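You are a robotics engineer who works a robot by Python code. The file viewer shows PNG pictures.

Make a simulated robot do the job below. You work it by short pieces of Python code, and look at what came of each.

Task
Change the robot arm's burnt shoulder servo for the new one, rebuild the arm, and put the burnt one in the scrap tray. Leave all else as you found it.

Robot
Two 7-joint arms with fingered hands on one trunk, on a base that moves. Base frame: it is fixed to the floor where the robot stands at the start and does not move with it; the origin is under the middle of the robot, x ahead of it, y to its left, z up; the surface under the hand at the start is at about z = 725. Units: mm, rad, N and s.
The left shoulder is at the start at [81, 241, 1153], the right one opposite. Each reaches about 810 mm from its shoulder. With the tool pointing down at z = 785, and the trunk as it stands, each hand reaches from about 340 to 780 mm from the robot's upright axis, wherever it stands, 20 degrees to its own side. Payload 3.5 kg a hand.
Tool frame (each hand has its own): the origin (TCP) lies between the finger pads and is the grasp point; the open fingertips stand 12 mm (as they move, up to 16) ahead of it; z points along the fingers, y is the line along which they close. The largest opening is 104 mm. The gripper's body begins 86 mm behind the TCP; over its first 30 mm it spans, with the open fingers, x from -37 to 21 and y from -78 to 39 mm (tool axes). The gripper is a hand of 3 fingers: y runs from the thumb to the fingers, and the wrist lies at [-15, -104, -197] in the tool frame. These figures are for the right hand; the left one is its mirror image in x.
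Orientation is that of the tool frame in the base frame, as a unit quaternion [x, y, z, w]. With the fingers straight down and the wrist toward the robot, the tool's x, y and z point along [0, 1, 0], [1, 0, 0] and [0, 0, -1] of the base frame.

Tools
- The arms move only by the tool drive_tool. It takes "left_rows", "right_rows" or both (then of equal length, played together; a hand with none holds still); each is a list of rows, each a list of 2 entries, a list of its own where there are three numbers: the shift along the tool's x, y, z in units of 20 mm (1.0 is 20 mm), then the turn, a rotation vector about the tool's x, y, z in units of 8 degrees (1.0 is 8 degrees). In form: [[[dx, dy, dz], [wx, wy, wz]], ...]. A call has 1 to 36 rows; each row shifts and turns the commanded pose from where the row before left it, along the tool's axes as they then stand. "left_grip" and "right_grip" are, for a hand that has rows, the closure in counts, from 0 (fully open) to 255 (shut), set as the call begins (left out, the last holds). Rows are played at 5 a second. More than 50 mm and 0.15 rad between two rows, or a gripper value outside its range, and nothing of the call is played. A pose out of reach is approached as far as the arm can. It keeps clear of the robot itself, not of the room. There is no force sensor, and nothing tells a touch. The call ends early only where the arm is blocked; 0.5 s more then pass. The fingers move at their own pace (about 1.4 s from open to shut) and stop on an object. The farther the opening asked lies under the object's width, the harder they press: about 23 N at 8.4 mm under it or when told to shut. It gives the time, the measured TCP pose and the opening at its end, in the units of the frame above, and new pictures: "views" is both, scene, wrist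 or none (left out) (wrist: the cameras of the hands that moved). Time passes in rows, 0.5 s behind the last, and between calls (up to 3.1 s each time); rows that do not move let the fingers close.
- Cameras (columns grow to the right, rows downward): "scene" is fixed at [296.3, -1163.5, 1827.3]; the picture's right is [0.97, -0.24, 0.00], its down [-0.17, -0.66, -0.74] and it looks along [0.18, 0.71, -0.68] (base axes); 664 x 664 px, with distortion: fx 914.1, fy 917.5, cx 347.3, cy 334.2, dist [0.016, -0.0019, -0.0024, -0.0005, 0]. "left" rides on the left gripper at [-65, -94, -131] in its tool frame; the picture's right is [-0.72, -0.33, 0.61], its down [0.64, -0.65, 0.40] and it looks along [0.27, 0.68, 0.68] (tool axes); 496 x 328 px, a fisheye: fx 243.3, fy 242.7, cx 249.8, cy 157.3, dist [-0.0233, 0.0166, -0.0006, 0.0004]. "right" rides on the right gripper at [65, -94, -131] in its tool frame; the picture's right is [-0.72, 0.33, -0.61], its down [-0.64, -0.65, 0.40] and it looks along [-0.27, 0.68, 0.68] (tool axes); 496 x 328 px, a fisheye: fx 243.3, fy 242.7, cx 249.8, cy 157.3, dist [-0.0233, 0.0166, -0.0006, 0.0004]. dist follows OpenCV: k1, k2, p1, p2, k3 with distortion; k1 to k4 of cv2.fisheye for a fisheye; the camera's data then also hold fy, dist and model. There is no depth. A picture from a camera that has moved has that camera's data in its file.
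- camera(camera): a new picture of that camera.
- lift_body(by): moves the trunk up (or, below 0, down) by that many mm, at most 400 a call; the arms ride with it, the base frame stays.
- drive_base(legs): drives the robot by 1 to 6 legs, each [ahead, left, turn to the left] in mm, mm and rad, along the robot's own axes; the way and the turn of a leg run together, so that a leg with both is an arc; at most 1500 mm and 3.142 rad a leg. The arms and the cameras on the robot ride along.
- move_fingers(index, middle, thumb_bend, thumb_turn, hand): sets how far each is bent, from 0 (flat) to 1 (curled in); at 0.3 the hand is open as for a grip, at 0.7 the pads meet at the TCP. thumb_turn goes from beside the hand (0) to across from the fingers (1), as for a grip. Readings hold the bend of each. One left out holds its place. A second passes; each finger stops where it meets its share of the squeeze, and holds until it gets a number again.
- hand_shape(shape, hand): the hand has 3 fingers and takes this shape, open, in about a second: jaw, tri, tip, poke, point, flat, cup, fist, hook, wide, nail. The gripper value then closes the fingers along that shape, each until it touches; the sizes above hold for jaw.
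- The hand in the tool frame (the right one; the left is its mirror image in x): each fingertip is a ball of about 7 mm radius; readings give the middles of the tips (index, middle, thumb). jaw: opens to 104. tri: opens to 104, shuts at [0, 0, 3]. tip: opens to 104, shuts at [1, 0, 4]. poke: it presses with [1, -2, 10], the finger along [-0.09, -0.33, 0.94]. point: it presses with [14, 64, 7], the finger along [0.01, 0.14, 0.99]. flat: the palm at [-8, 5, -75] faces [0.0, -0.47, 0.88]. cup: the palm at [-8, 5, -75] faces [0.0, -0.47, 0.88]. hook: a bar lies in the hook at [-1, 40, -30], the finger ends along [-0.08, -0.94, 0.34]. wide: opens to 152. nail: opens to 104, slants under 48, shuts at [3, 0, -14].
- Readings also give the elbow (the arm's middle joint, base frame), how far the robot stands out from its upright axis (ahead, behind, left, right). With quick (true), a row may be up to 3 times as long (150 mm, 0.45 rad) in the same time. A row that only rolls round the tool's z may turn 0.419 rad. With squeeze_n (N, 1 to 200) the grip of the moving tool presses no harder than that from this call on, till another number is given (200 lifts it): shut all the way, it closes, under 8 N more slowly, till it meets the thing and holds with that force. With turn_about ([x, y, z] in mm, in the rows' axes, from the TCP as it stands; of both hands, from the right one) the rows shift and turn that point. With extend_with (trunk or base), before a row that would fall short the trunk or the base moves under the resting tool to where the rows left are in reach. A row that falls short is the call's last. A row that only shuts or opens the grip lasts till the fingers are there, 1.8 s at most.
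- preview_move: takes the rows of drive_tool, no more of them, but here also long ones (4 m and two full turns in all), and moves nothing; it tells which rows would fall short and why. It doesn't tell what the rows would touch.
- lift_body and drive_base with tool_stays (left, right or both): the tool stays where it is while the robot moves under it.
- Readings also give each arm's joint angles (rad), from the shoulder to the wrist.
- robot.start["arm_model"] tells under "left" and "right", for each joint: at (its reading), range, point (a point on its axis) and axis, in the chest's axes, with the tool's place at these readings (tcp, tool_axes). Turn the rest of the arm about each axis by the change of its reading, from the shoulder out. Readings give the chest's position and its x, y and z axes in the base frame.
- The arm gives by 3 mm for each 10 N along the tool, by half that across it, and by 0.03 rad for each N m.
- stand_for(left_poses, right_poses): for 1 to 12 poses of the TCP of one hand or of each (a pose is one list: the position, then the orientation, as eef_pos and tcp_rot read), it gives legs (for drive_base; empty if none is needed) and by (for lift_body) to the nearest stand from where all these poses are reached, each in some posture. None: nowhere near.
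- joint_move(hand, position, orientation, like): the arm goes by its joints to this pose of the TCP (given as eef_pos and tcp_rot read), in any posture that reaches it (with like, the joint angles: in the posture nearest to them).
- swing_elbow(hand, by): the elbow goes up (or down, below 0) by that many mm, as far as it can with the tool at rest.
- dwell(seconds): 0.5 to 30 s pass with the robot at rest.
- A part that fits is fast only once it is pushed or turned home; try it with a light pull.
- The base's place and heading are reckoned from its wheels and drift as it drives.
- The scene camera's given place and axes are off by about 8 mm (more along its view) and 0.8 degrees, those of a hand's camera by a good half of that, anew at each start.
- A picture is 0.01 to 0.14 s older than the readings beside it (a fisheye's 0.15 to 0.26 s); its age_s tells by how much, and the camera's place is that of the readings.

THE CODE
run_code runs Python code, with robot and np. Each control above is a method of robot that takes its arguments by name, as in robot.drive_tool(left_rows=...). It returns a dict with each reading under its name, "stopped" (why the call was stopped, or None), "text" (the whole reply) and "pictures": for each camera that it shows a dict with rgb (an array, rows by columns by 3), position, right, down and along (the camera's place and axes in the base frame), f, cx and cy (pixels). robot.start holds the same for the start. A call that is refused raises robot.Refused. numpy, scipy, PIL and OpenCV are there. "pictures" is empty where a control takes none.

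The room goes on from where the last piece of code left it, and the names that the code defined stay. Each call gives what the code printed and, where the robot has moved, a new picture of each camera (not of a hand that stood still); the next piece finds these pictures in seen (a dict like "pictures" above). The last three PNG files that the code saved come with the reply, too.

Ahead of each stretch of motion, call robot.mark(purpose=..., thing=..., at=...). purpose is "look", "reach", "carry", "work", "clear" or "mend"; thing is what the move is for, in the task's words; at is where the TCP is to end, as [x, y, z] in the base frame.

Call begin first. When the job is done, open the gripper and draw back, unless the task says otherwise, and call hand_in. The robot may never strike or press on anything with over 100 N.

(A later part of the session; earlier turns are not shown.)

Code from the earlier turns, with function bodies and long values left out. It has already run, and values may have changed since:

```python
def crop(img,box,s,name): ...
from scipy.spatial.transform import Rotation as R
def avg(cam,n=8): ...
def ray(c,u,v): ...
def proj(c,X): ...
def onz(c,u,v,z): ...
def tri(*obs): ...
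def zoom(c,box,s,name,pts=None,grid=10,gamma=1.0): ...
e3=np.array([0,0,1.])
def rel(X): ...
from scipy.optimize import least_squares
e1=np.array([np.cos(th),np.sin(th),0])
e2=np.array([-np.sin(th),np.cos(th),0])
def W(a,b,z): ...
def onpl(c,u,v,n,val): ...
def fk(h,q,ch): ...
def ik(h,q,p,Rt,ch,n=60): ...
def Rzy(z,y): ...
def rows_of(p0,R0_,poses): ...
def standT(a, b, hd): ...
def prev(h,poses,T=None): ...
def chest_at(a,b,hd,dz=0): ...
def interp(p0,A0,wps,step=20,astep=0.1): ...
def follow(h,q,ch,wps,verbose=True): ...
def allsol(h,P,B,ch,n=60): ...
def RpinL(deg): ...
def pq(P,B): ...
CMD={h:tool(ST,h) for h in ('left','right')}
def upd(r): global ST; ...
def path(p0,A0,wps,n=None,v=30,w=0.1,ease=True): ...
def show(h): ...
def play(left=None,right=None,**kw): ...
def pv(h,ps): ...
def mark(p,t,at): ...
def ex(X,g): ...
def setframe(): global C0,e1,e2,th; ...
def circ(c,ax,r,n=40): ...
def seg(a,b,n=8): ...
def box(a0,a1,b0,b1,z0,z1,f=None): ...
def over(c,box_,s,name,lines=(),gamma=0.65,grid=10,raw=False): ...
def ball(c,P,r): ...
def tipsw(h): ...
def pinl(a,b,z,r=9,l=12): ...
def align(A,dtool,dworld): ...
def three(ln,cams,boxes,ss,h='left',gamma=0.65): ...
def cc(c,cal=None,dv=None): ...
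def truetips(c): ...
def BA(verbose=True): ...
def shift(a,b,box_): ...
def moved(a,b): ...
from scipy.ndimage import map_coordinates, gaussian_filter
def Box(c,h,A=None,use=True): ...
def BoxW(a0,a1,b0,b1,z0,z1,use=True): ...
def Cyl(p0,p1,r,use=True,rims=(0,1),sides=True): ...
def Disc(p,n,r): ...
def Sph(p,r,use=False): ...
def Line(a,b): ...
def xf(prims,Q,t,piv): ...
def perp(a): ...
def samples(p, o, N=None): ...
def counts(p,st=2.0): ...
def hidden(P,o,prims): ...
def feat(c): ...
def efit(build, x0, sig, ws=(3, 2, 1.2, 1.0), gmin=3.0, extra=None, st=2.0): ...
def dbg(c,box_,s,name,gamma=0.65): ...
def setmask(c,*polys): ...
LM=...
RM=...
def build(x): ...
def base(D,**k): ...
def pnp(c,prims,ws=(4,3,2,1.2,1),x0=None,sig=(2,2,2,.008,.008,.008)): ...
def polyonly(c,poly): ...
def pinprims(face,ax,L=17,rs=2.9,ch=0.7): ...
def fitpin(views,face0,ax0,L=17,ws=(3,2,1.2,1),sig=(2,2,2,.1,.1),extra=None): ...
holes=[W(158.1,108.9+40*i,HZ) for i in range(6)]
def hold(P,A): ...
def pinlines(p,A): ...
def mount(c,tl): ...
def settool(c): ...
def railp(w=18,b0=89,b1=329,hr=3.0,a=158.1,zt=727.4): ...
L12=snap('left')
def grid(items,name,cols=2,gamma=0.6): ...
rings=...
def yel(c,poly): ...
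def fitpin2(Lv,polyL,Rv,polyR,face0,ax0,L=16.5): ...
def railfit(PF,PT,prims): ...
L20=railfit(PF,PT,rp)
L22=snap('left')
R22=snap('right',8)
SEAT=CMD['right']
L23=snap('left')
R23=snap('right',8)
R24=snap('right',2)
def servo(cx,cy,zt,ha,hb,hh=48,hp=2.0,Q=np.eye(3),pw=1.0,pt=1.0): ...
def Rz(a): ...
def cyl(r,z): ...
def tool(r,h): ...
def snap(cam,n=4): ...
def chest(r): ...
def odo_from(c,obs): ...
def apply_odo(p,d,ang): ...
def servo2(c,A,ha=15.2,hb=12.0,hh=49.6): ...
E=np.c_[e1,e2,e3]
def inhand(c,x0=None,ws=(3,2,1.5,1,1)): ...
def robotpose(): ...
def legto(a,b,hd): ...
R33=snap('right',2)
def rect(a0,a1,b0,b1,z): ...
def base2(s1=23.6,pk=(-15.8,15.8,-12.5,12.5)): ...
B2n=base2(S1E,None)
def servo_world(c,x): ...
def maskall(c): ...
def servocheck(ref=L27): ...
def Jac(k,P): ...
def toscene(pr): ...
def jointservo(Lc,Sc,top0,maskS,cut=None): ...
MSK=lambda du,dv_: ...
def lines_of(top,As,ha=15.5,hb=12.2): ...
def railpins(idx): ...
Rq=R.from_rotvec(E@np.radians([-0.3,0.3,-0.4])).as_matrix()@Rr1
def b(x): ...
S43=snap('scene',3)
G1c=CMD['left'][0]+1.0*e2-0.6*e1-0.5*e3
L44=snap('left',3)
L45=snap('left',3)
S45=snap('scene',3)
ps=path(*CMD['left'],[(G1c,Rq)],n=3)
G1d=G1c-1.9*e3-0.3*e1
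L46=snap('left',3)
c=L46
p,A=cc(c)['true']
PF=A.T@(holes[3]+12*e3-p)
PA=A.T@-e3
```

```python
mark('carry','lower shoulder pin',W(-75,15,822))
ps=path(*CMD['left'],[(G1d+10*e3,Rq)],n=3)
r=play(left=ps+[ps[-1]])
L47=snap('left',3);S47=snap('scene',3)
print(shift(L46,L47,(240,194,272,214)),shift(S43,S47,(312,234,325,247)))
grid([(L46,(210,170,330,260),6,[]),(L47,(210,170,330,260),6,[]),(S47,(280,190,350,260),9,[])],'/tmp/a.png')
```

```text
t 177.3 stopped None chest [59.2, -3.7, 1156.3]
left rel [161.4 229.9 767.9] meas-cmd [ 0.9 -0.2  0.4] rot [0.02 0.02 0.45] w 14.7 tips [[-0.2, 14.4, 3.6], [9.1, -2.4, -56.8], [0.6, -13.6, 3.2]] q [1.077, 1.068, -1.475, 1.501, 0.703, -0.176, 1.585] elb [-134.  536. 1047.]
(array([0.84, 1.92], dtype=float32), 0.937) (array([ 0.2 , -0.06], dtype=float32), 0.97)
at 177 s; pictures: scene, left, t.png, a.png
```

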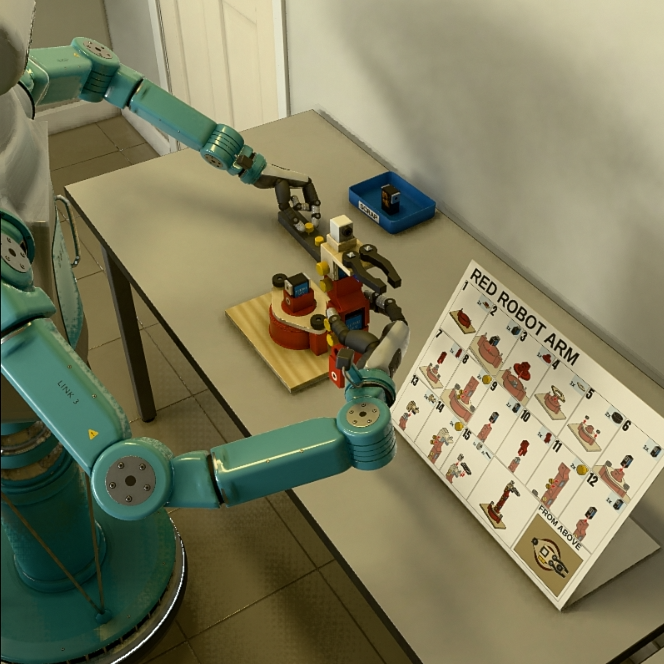

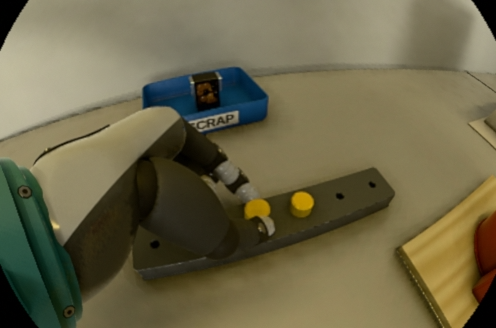

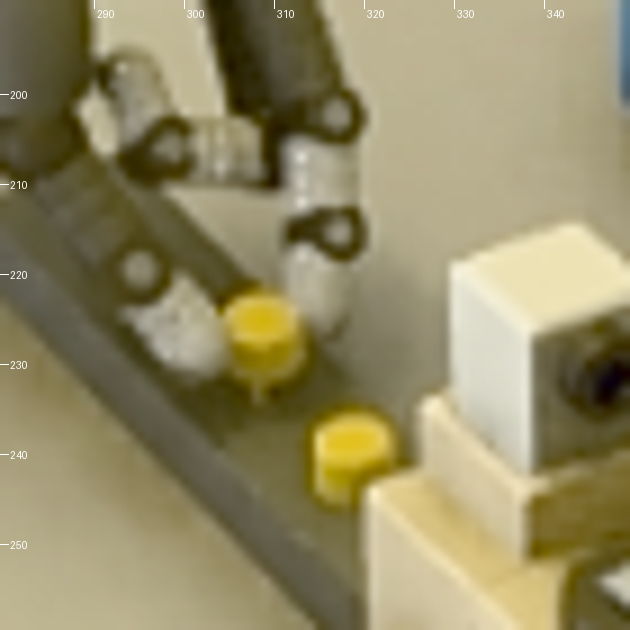

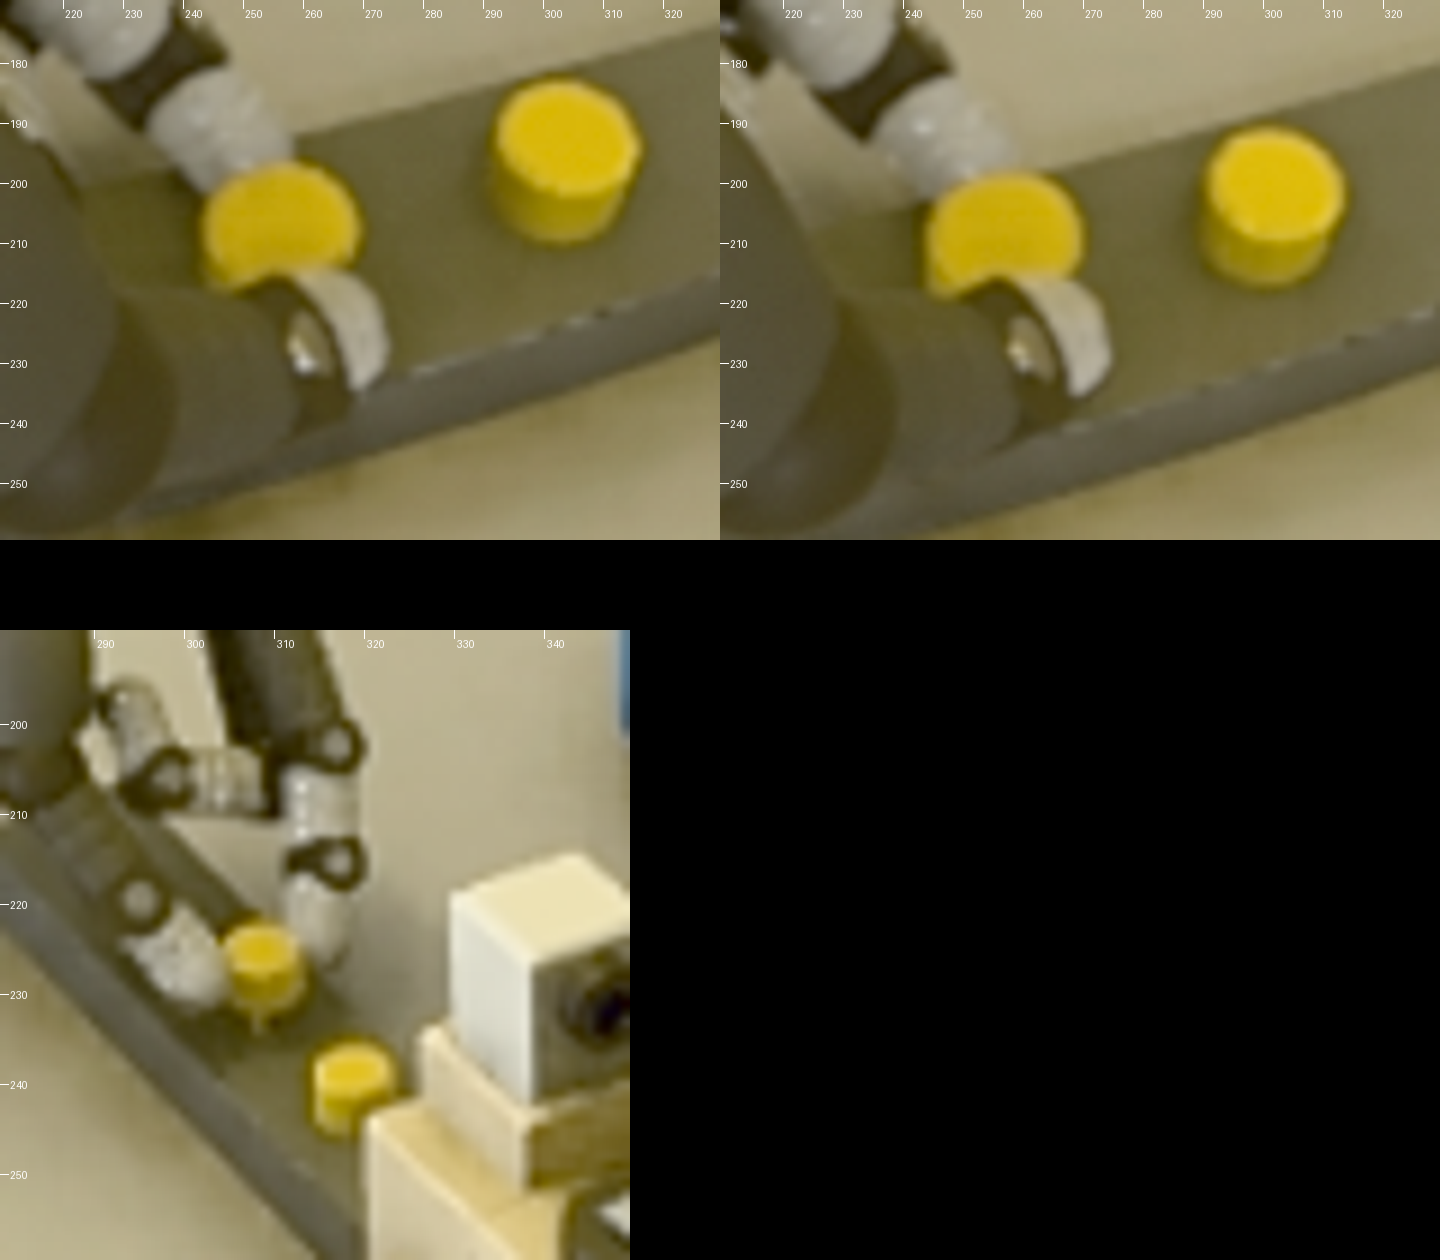

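```python
R47=snap('right',4)
grid([(R22,(150,100,420,328),3,[]),(R47,(150,100,420,328),3,[]),(R23,(150,100,420,328),3,[]),(R24,(150,100,420,328),3,[])],'/tmp/a.png')
grid([(R22,(280,240,380,328),8,[]),(R47,(280,240,380,328),8,[]),(R23,(280,240,380,328),8,[]),(S47,(300,200,420,410),3,[])],'/tmp/b.png')
for c in (R22,R23,R24,R33,R47): print(rel(c['tool'][0]),c.get('dv'),c['tips'].tolist())
print(rel(SEAT[0]))
```

```text
[  0.8  -2.5 961.5] [0. 0. 0. 0. 0. 0.] [[4.7, 27.0, 4.1], [-10.1, 27.7, 4.1], [0.0, -29.5, 2.7]]
[ -0.   -3.  970.4] None [[5.7, 26.9, 3.2], [-11.5, 28.5, 3.7], [-0.8, -30.4, 3.1]]
[ -60.8 -261.  1011.6] None [[5.7, 26.9, 3.2], [-11.0, 28.0, 3.8], [-0.1, -30.1, 3.0]]
[ -62.8 -268.1 1013.5] None [[5.7, 26.9, 3.2], [-11.0, 28.0, 3.8], [0.3, -31.0, 2.9]]
[ -61.8 -267.6 1013.5] None [[5.3, 26.6, 4.5], [-12.5, 28.3, 3.3], [-0.9, -30.1, 3.3]]
[  1.7  -2.  961.2]
at 177 s; pictures: a.png, t.png, b.png
```

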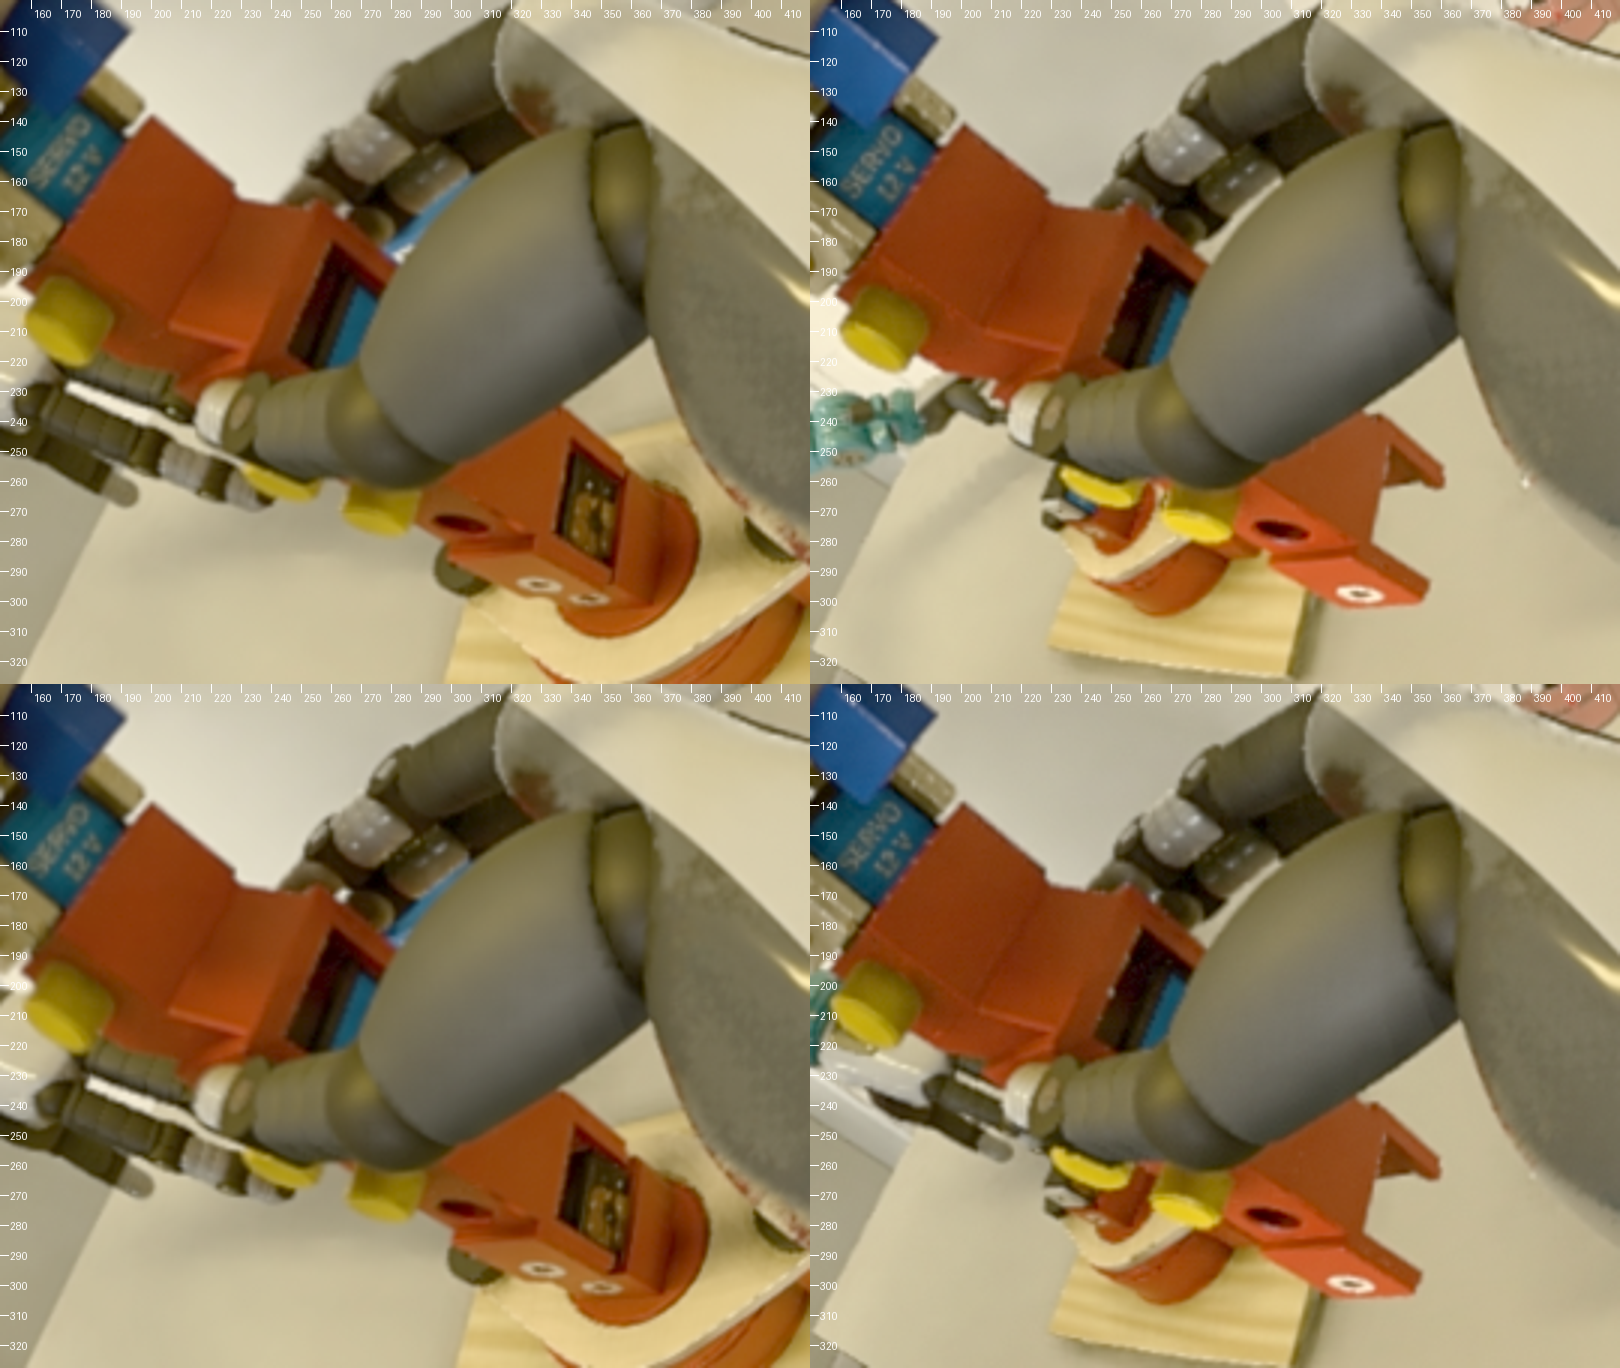

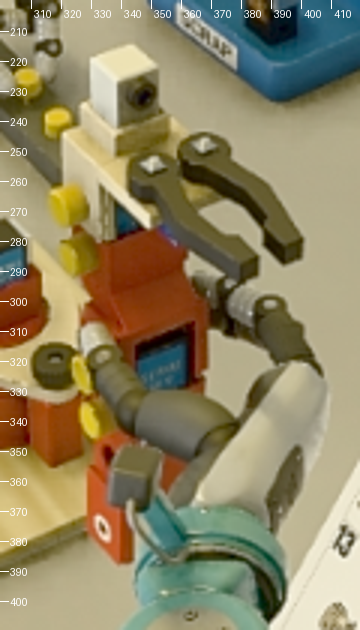

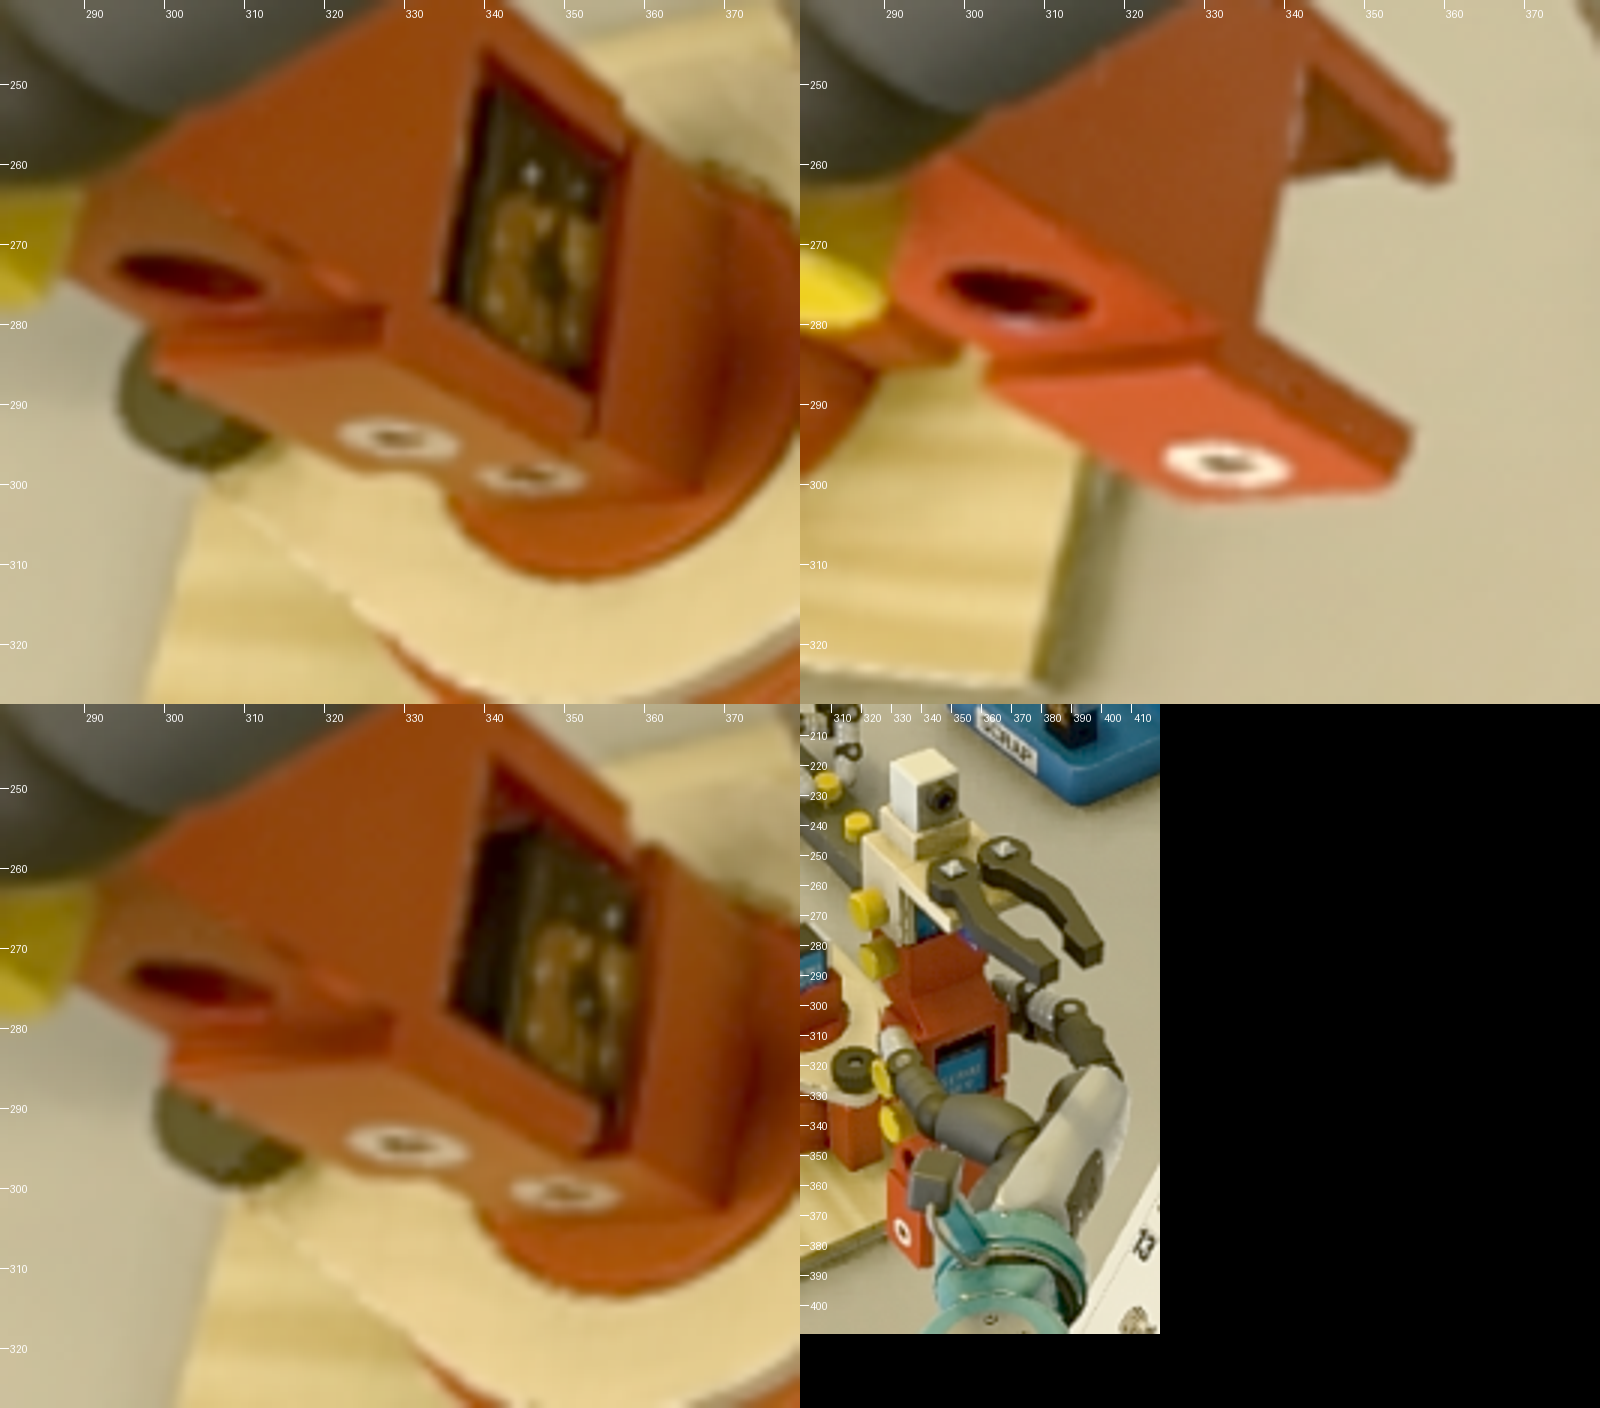

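```python
print(rings)
print(RM)
print([ (p['k'],rel(p['c']) if 'c' in p else None,p.get('r'),p.get('h'),p['use']) for p in B2n])
for c in (L22,L23): print(c.get('dv'),rel(c['tool'][0]))
def asm_lines():
    L=box(-23.6,23.6,-15.9,15.9,828.3,871)+box(-19.8,19.8,-15.9,15.9,828.3,862)+box(-19.8,19.8,-15.9,15.9,871,929)
    L+=[circ(W(-23.6,0,843.4),e1,7.5)]
    return L
over(R22,(140,90,400,328),5,'/tmp/a.png',asm_lines())
over(L22,(150,60,400,328),5,'/tmp/b.png',asm_lines())
```

```text
[{'k': 'd', 'c': array([488.119,  17.202, 843.397]), 'a': array([-0.948, -0.32 , -0.   ]), 'r': 7, 'use': True}, {'k': 'd', 'c': array([488.119,  17.202, 843.397]), 'a': array([-0.948, -0.32 , -0.   ]), 'r': 2.8, 'use': True}, {'k': 'd', 'c': array([491.715,  18.415, 814.145]), 'a': array([-0.948, -0.32 , -0.   ]), 'r': 7, 'use': True}, {'k': 'd', 'c': array([491.715,  18.415, 814.145]), 'a': array([-0.948, -0.32 , -0.   ]), 'r': 2.8, 'use': True}]
[(496, 130), (470, 135), (400, 105), (340, 88), (315, 95), (255, 135), (250, 160), (280, 175), (262, 215), (235, 235), (205, 245), (194, 280), (205, 297), (240, 287), (300, 258), (366, 215), (380, 260), (425, 295), (425, 328), (496, 328)]
[('b', array([  0. ,   0. , 733.3]), None, array([ 90.  , 120.  ,   5.95]), False), ('l', None, None, None, True), ('l', None, None, None, True), ('l', None, None, None, True), ('l', None, None, None, True), ('c', array([  0. , -66. , 805.4]), np.float64(13.578893691974205), None, True), ('d', array([  0. , -66. , 811.2]), 3.4, None, True), ('b', array([ -0. , -60.8, 766.2]), None, array([11.   , 15.784, 26.85 ]), False), ('l', None, None, None, True), ('l', None, None, None, True), ('l', None, None, None, True), ('l', None, None, None, True), ('c', array([ -0. , -66. , 795.5]), 14, None, False), ('c', array([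 -0. , -42. , 794.5]), 29, None, False), ('c', array([  0. ,  66. , 805.4]), np.float64(13.578893691974205), None, True), ('d', array([  0. ,  66. , 811.2]), 3.4, None, True), ('b', array([ -0. ,  60.8, 766.2]), None, array([11.   , 15.784, 26.85 ]), False), ('l', None, None, None, True), ('l', None, None, None, True), ('l', None, None, None, True), ('l', None, None, None, True), ('c', array([ -0. ,  66. , 795.5]), 14, None, False), ('c', array([  0. ,  42. , 794.5]), 29, None, False), ('c', array([  0. ,   0. , 765.2]), 52, None, False), ('c', array([  0.,   0., 793.]), 47, None, False), ('d', array([  0. ,   0. , 796.7]), np.float64(30.892533440263744), None, True), ('b', array([  1.9,  -0. , 812.8]), None, array([21.741, 16.009, 15.271]), True), ('d', array([-19.8,  -0. , 814.1]), 7, None, True)]
None [ -1.5 154.2 896.9]
[0. 0. 0. 0. 0. 0.] [ -1.2 154.2 896.8]
at 177 s; pictures: a.png, b.png
```

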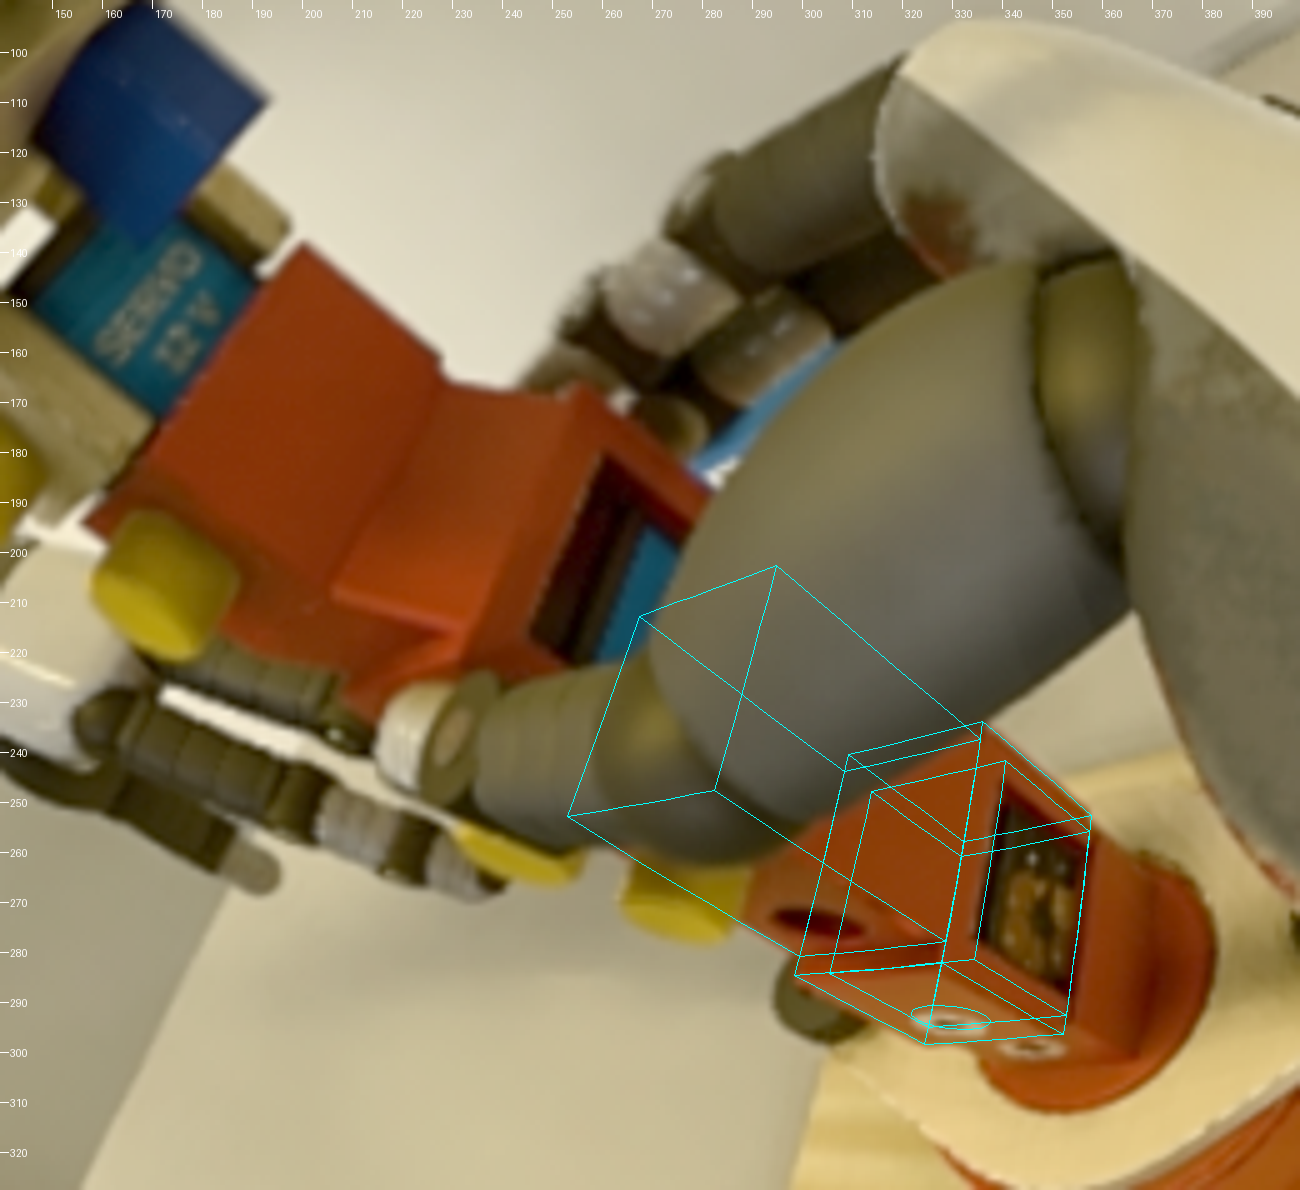

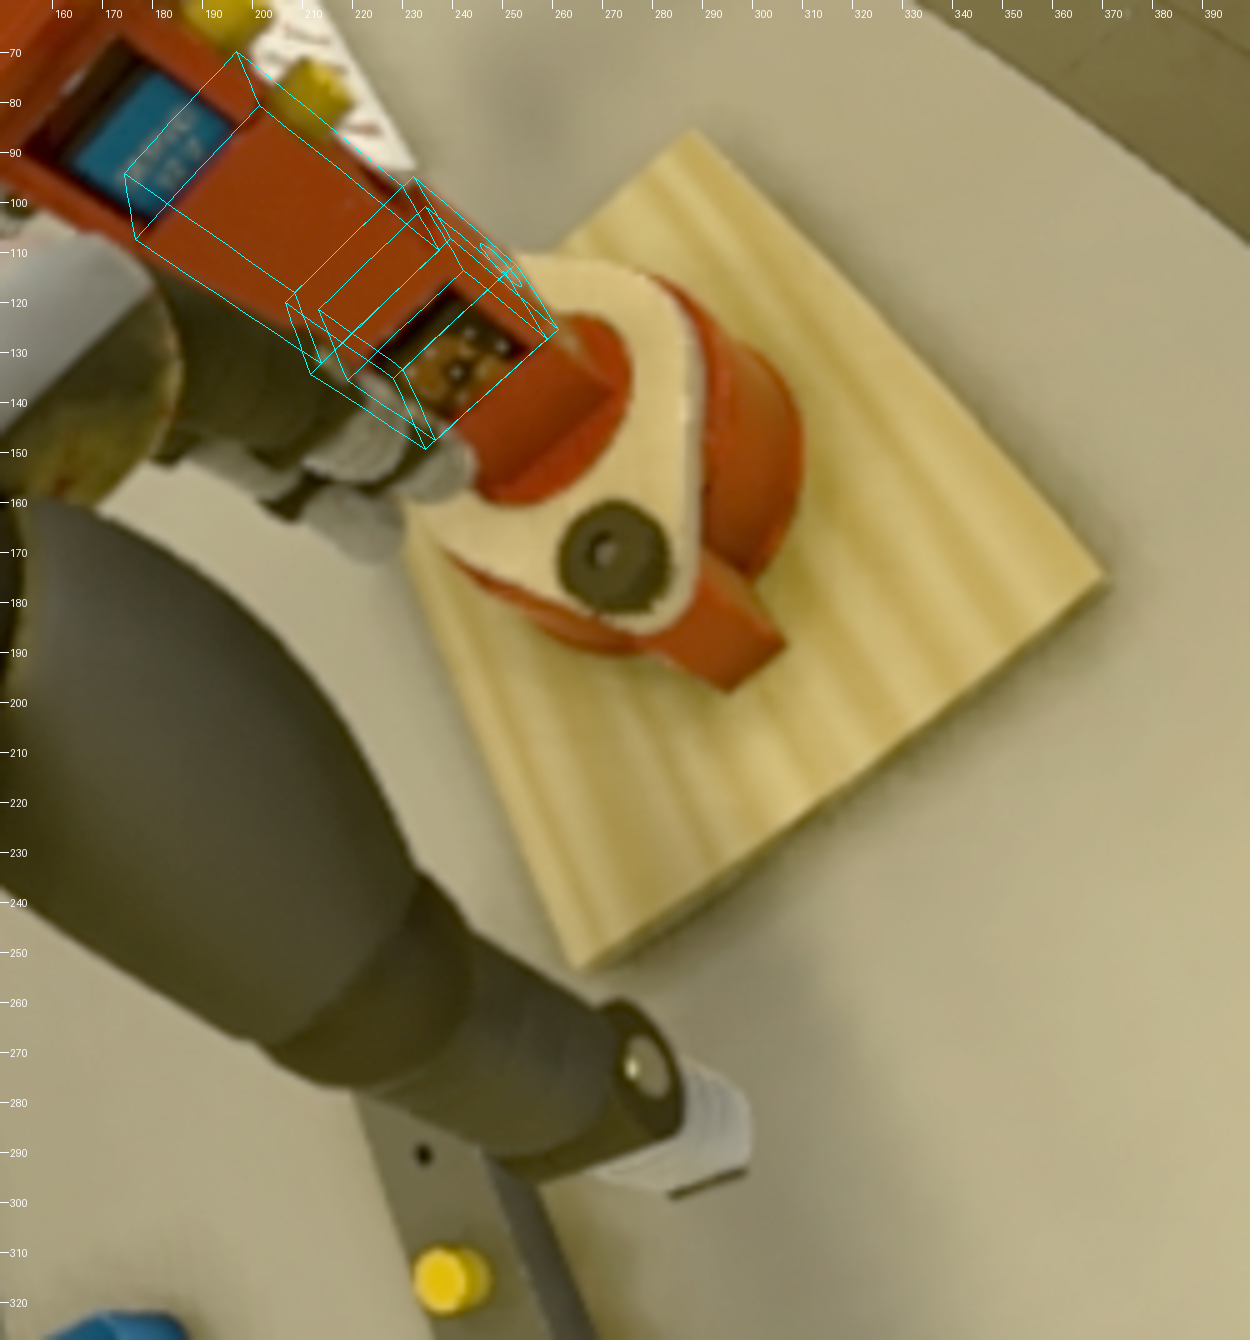

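```python
RMs=[np.array([(496,130),(470,135),(400,105),(340,88),(315,92),(280,118),(252,140),(242,166),(262,164),(284,186),(268,219),(235,223),(214,229),(213,246),(228,253),(255,257),(280,265),(300,260),(335,238),(366,215),(380,260),(425,295),(425,328),(496,328)])]
c=dict(R22);setmask(c,*RMs);B3=[p for p in B2n]+rings[:2]+[BoxW(-23.6,23.6,-15.9,15.9,828.4,871,use=False),BoxW(-19.8,23.6,-15.9,15.9,871,929,use=False)]
pnp(c,B3,ws=(3,2,1.5,1,1));R22c=c
c=dict(L22);setmask(c,[(0,100),(180,100),(245,140),(245,165),(228,175),(225,230),(300,265),(305,305),(250,300),(200,275),(120,260),(60,328),(0,328)]);pnp(c,B3,ws=(3,2,1.5,1,1));L22c=c
def asm_lines():
    L=box(-23.6,23.6,-15.9,15.9,828.3,871)+box(-16,16,-15.9,15.9,828.3,856.5)+box(-19.8,23.6,-15.9,15.9,871,929.6)
    L+=box(-23.6,23.6,-15.9,15.9,929.9,972.6)+box(-16,16,-15.9,15.9,929.9,958.1)+box(-19.8,23.6,-15.9,15.9,985,1014)
    L+=[circ(W(-23.6,0,843.4),e1,7),circ(W(-19.8,0,888),e1,9),circ(W(-31.8,0,915.7),e1,9),circ(W(-35.6,0,945),e1,9),circ(W(-31.8,0,1000),e1,9)]
    return L
over(R22c,(140,90,400,328),5,'/tmp/a.png',asm_lines())
over(L22c,(80,0,300,180),6,'/tmp/b.png',asm_lines())
```

```text
right n 190 mad 0.27; 
dv [ 1.359  1.967 -1.006  0.003  0.004  0.011] sd [0.489 0.469 0.718 0.003 0.003 0.003] true [  2.7  -1.1 960.5]
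left n 312 mad 0.20; 
dv [-0.302 -1.262 -0.641  0.004 -0.006  0.003] sd [0.402 0.324 0.449 0.002 0.002 0.002] true [ -2.2 153.1 896.3]
at 177 s; pictures: a.png, b.png
```

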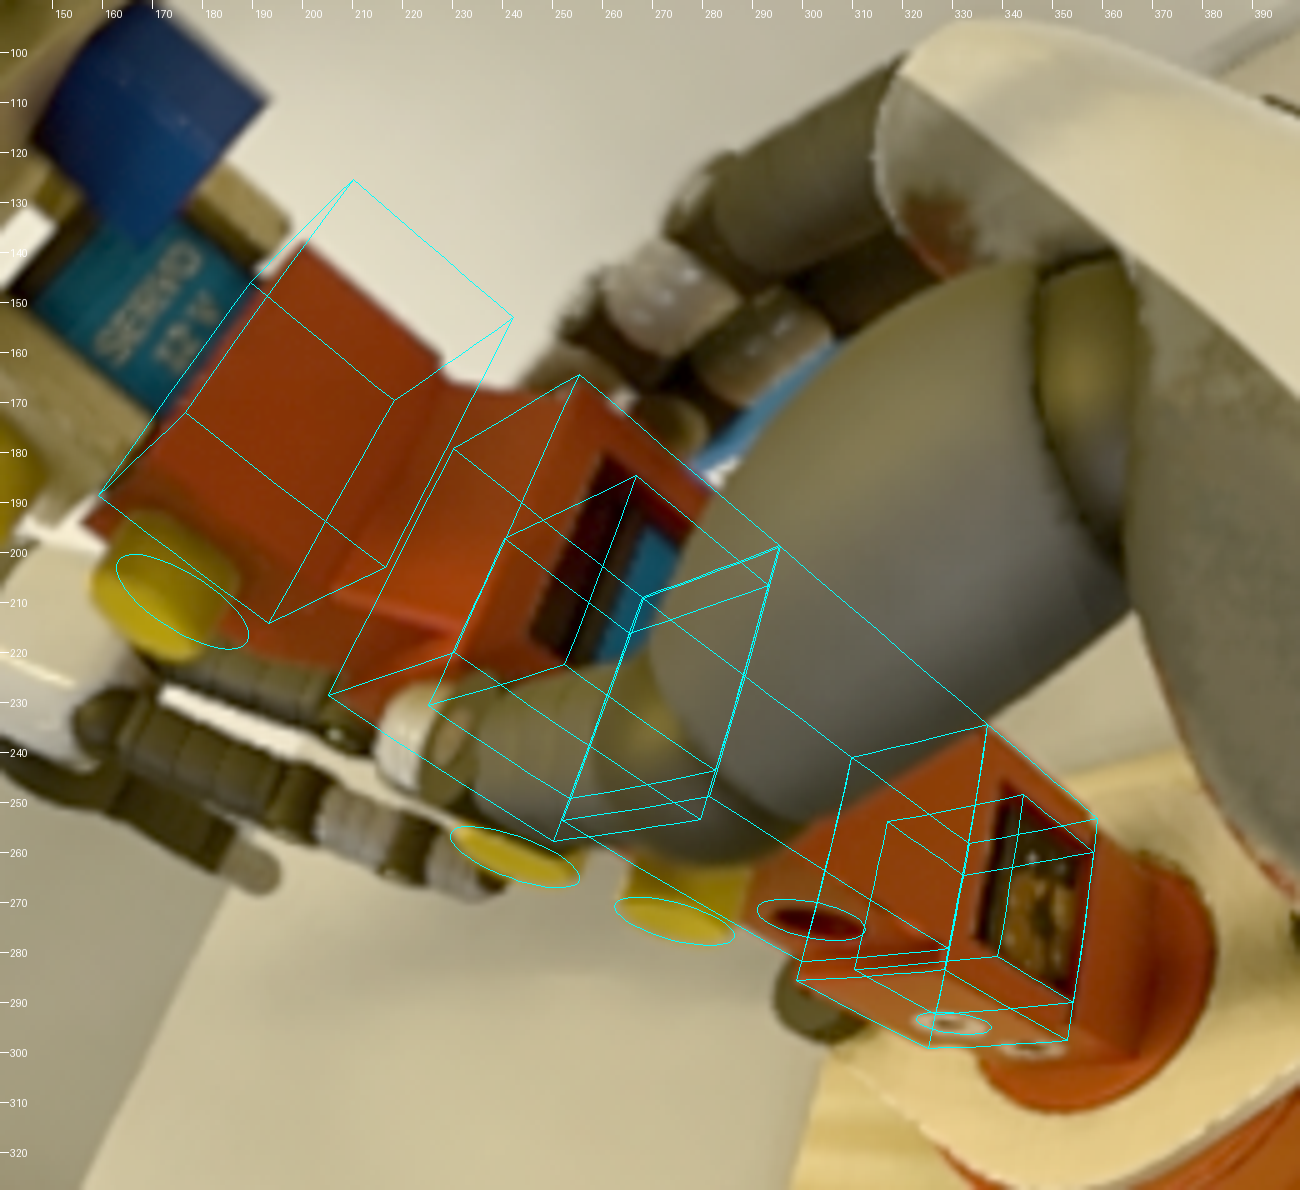

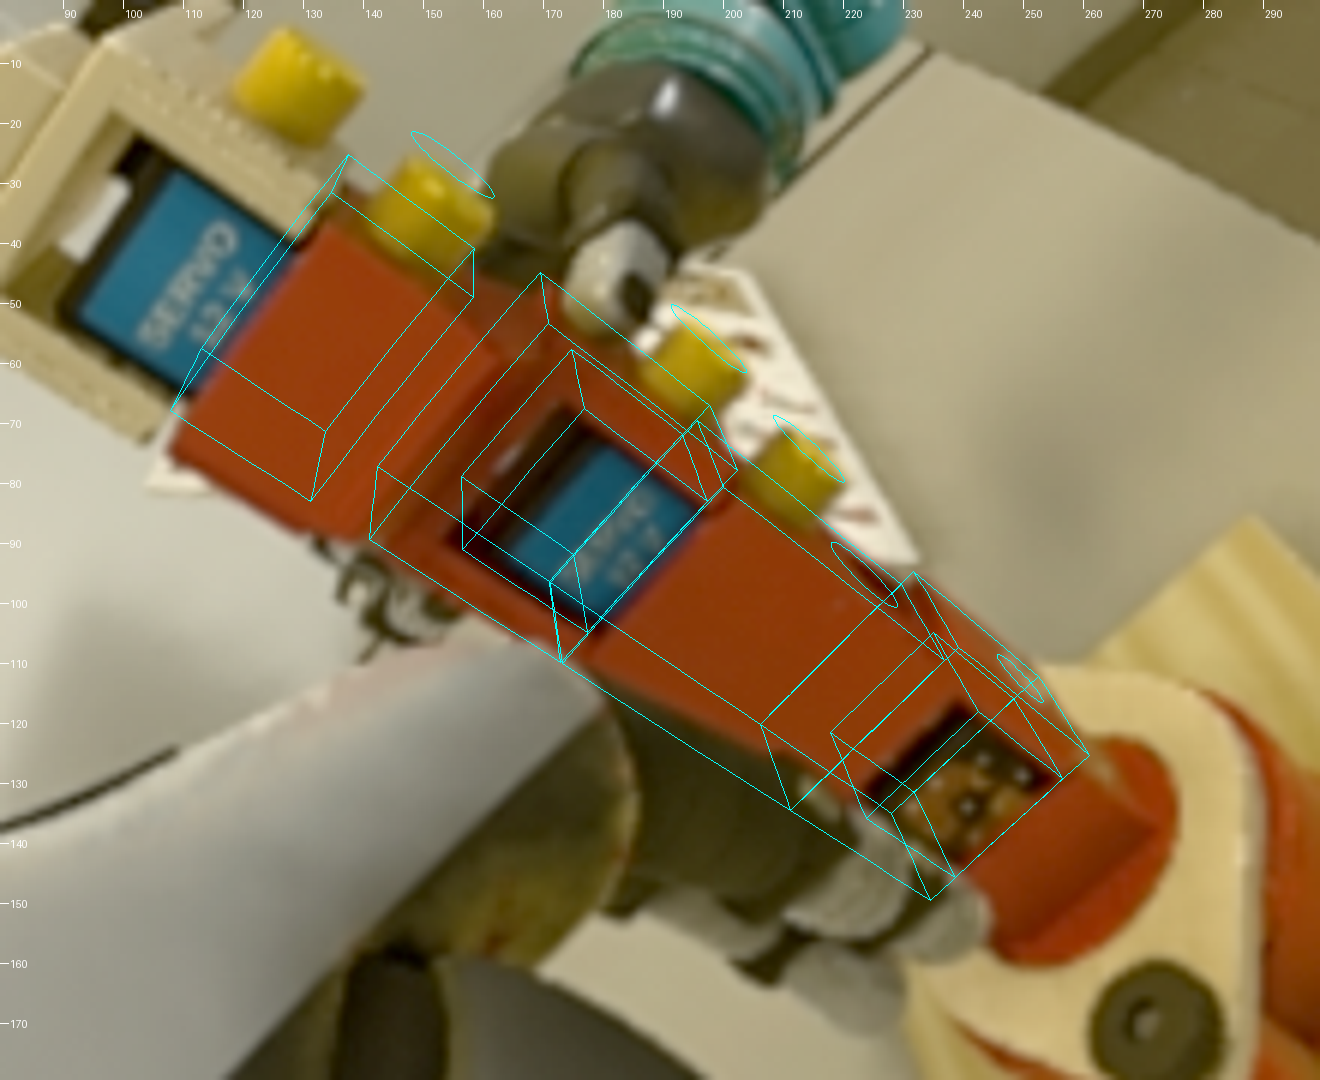

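```python
from scipy.ndimage import map_coordinates as mc
def refine2d(c,a,b,w=2.0):
    a=np.array(a,float);b=np.array(b,float);n=max(4,int(np.linalg.norm(b-a)));t=(np.arange(n)+.5)/n;uv=a+np.outer(t,b-a);tn=(b-a)/np.linalg.norm(b-a);nr=np.array([-tn[1],tn[0]])
    ts=np.arange(-w-.5,w+.51,.1);Q=uv[:,None]+nr*ts[None,:,None];g=0
    for f in feat(c):
        pf=sum(mc(f,[Q[...,1]+s*tn[1],Q[...,0]+s*tn[0]],order=1) for s in (-.7,0,.7))/3;g=g+(pf[:,10:]-pf[:,:-10])**2
    g=gaussian_filter(np.sqrt(g),(0,2),mode='nearest');o=ts[5:-5][g.argmax(1)]
    s=least_squares(lambda x:x[0]*(1-t)+x[1]*t-o,[0,0],loss='cauchy',f_scale=.3).x
    return a+nr*s[0],b+nr*s[1]
def bp(c,uv,pl):
    n,val=pl;return onpl(c,uv[0],uv[1],n,val)
F=(e2,-15.9)
segs=[((201.5,139),(226,159),(e2,-13)),((198.5,139),(192,147),(e2,-13)),((229.5,165),(249,167.5),(e1,22)),((259.5,181),(246,213),F),((258,168),(276,183.5),F),((261.5,181),(275,193),F),
      ((187,152),(173,172),(e2,-13)),((160,128),(190,109),(e2,-25)),((246,217),(252,221),F)]
segs=[s for i,s in enumerate(segs) if i!=7]
UP=[]
for a,b,pl in segs:
    a2,b2=refine2d(R22c,a,b);UP.append(Line(bp(R22c,a2,pl),bp(R22c,b2,pl)));print(a2-a,b2-b,rel(UP[-1]['a']),rel(UP[-1]['b']))
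def fork(q):
    fa,fi,fb,z0,zw,zf,rz,hz,hr=q
    P=[BoxW(-fa,-fi,-fb,fb,z0,zw,use=False),BoxW(fi,fa,-fb,fb,z0,zw,use=False),BoxW(-fa,fa,-fb,fb,zw,zf,use=False),BoxW(-19.8,19.8,-fb,fb,zf,929,use=False)]
    for s in (-1,1):
        for t in (-1,1):
            P+=[Line(W(s*fa,t*fb,z0),W(s*fa,t*fb,zf)),Line(W(s*fi,t*fb,z0),W(s*fi,t*fb,zw)),Line(W(s*fi,t*fb,z0),W(s*fa,t*fb,z0))]
        P+=[Line(W(s*fa,-fb,z0),W(s*fa,fb,z0)),Line(W(-fi,s*fb,zw),W(fi,s*fb,zw))]
    P+=[Line(W(-fa,-fb,zf),W(-fa,fb,zf))]
    P+=[Disc(W(-fa,0,rz),-e1,7),Disc(W(-fa,0,rz),-e1,2.8),Disc(W(-19.8,0,hz),-e1,hr)]
    return P
def upins(u):
    return [Cyl(W(u[3*i],u[3*i+1],u[3*i+2]),W(u[3*i]+12,u[3*i+1],u[3*i+2]),8.8,rims=(0,)) for i in range(3)]
q0=np.array([23.6,16,15.9,828.4,861,871,843.4,887.5,7.5]);u0=np.array([-31.8,0,915.7,-35.6,0,945,-31.8,3,1000])
Ra=dict(R22c);setmask(Ra,*RMs,[(352,258),(372,258),(372,305),(336,305),(336,297),(350,296)])
k22=cc(R22c)
x,sd=efit(lambda x:[(Ra,k22,upins(x))],u0,[3]*9,ws=(4,3,2,1.2,1),st=1.0);u1=x;print(u1)
Rb=dict(R47);setmask(Rb,*RMs);k47=cc(R47,dv=R22c['dv'])
p22,A22=k22['true'];p47,A47=k47['true'];Q0=A47@A22.T
def T47(x,pr): return xf(xf(pr,R.from_rotvec(E@x[3:6]).as_matrix(),E@x[:3],p22),Q0,p47-p22,p22)
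def b(x):
    pr=fork(x[6:])+UP+upins(u1)
    return [(Ra,k22,pr),(Rb,k47,T47(x,pr))]
x,sd=efit(b,np.r_[0,0,-1,np.radians([-1.5,0.5,0]),q0],[2,2,3,.05,.05,.05]+[.3,1,.3,.5,2,1,.3,2,1.5],ws=(4,3,2,1.5,1,1),st=1.0)
print(x[:3],np.degrees(x[3:6]),sd[:3],np.degrees(sd[3:6]),x[6:]);XA=x
Q=R.from_rotvec(E@x[3:6]).as_matrix();fb_=W(0,0,828.4);print('fork bottom offset',E.T@(p22+E@x[:3]+Q@(fb_-p22)-fb_))
dbg(Ra,(140,110,390,328),5,'/tmp/a.png');dbg(Rb,(140,110,390,328),5,'/tmp/b.png')
```

```text
[ 0.211 -0.258] [-0.032  0.039] [  12.6  -13.  1012.9] [ 12.6 -13.  992.1]
[0.151 0.123] [-0.203 -0.165] [  10.7  -13.  1014.4] [   2.5  -13.  1015. ]
[-0.065  0.509] [-0.143  1.114] [ 22.    1.3 983.3] [ 22.   -9.9 973.1]
[0.459 0.193] [0.256 0.108] [ 14.3 -15.9 964.2] [-13.1 -15.9 964.7]
[ 0.507 -0.588] [ 0.925 -1.074] [ 23.3 -15.9 969.4] [ 23.9 -15.9 950.8]
[ 0.339 -0.381] [ 0.661 -0.743] [ 15.8 -15.9 963. ] [ 15.8 -15.9 949.1]
[0.688 0.481] [0.538 0.377] [  -2.7  -13.  1015. ] [ -19.6  -13.  1015. ]
[-0.212  0.318] [-0.406  0.609] [-15.8 -15.9 963.8] [-15.8 -15.9 958.9]
right n 127 mad 0.27; 
[ -31.326    0.11   915.107  -35.363   -0.067  944.904  -30.503    2.062 1001.983]
right n 536 mad 0.20; right n 529 mad 0.21; 
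[-0.368 -0.765 -1.856] [-0.857  0.986  1.002] [0.123 0.191 0.11 ] [0.119 0.078 0.19 ] [ 24.066  16.504  15.356 828.485 863.801 873.345 843.674 886.371   7.216]
fork bottom offset [-2.642 -2.808 -1.791]
at 177 s; pictures: a.png, b.png
```

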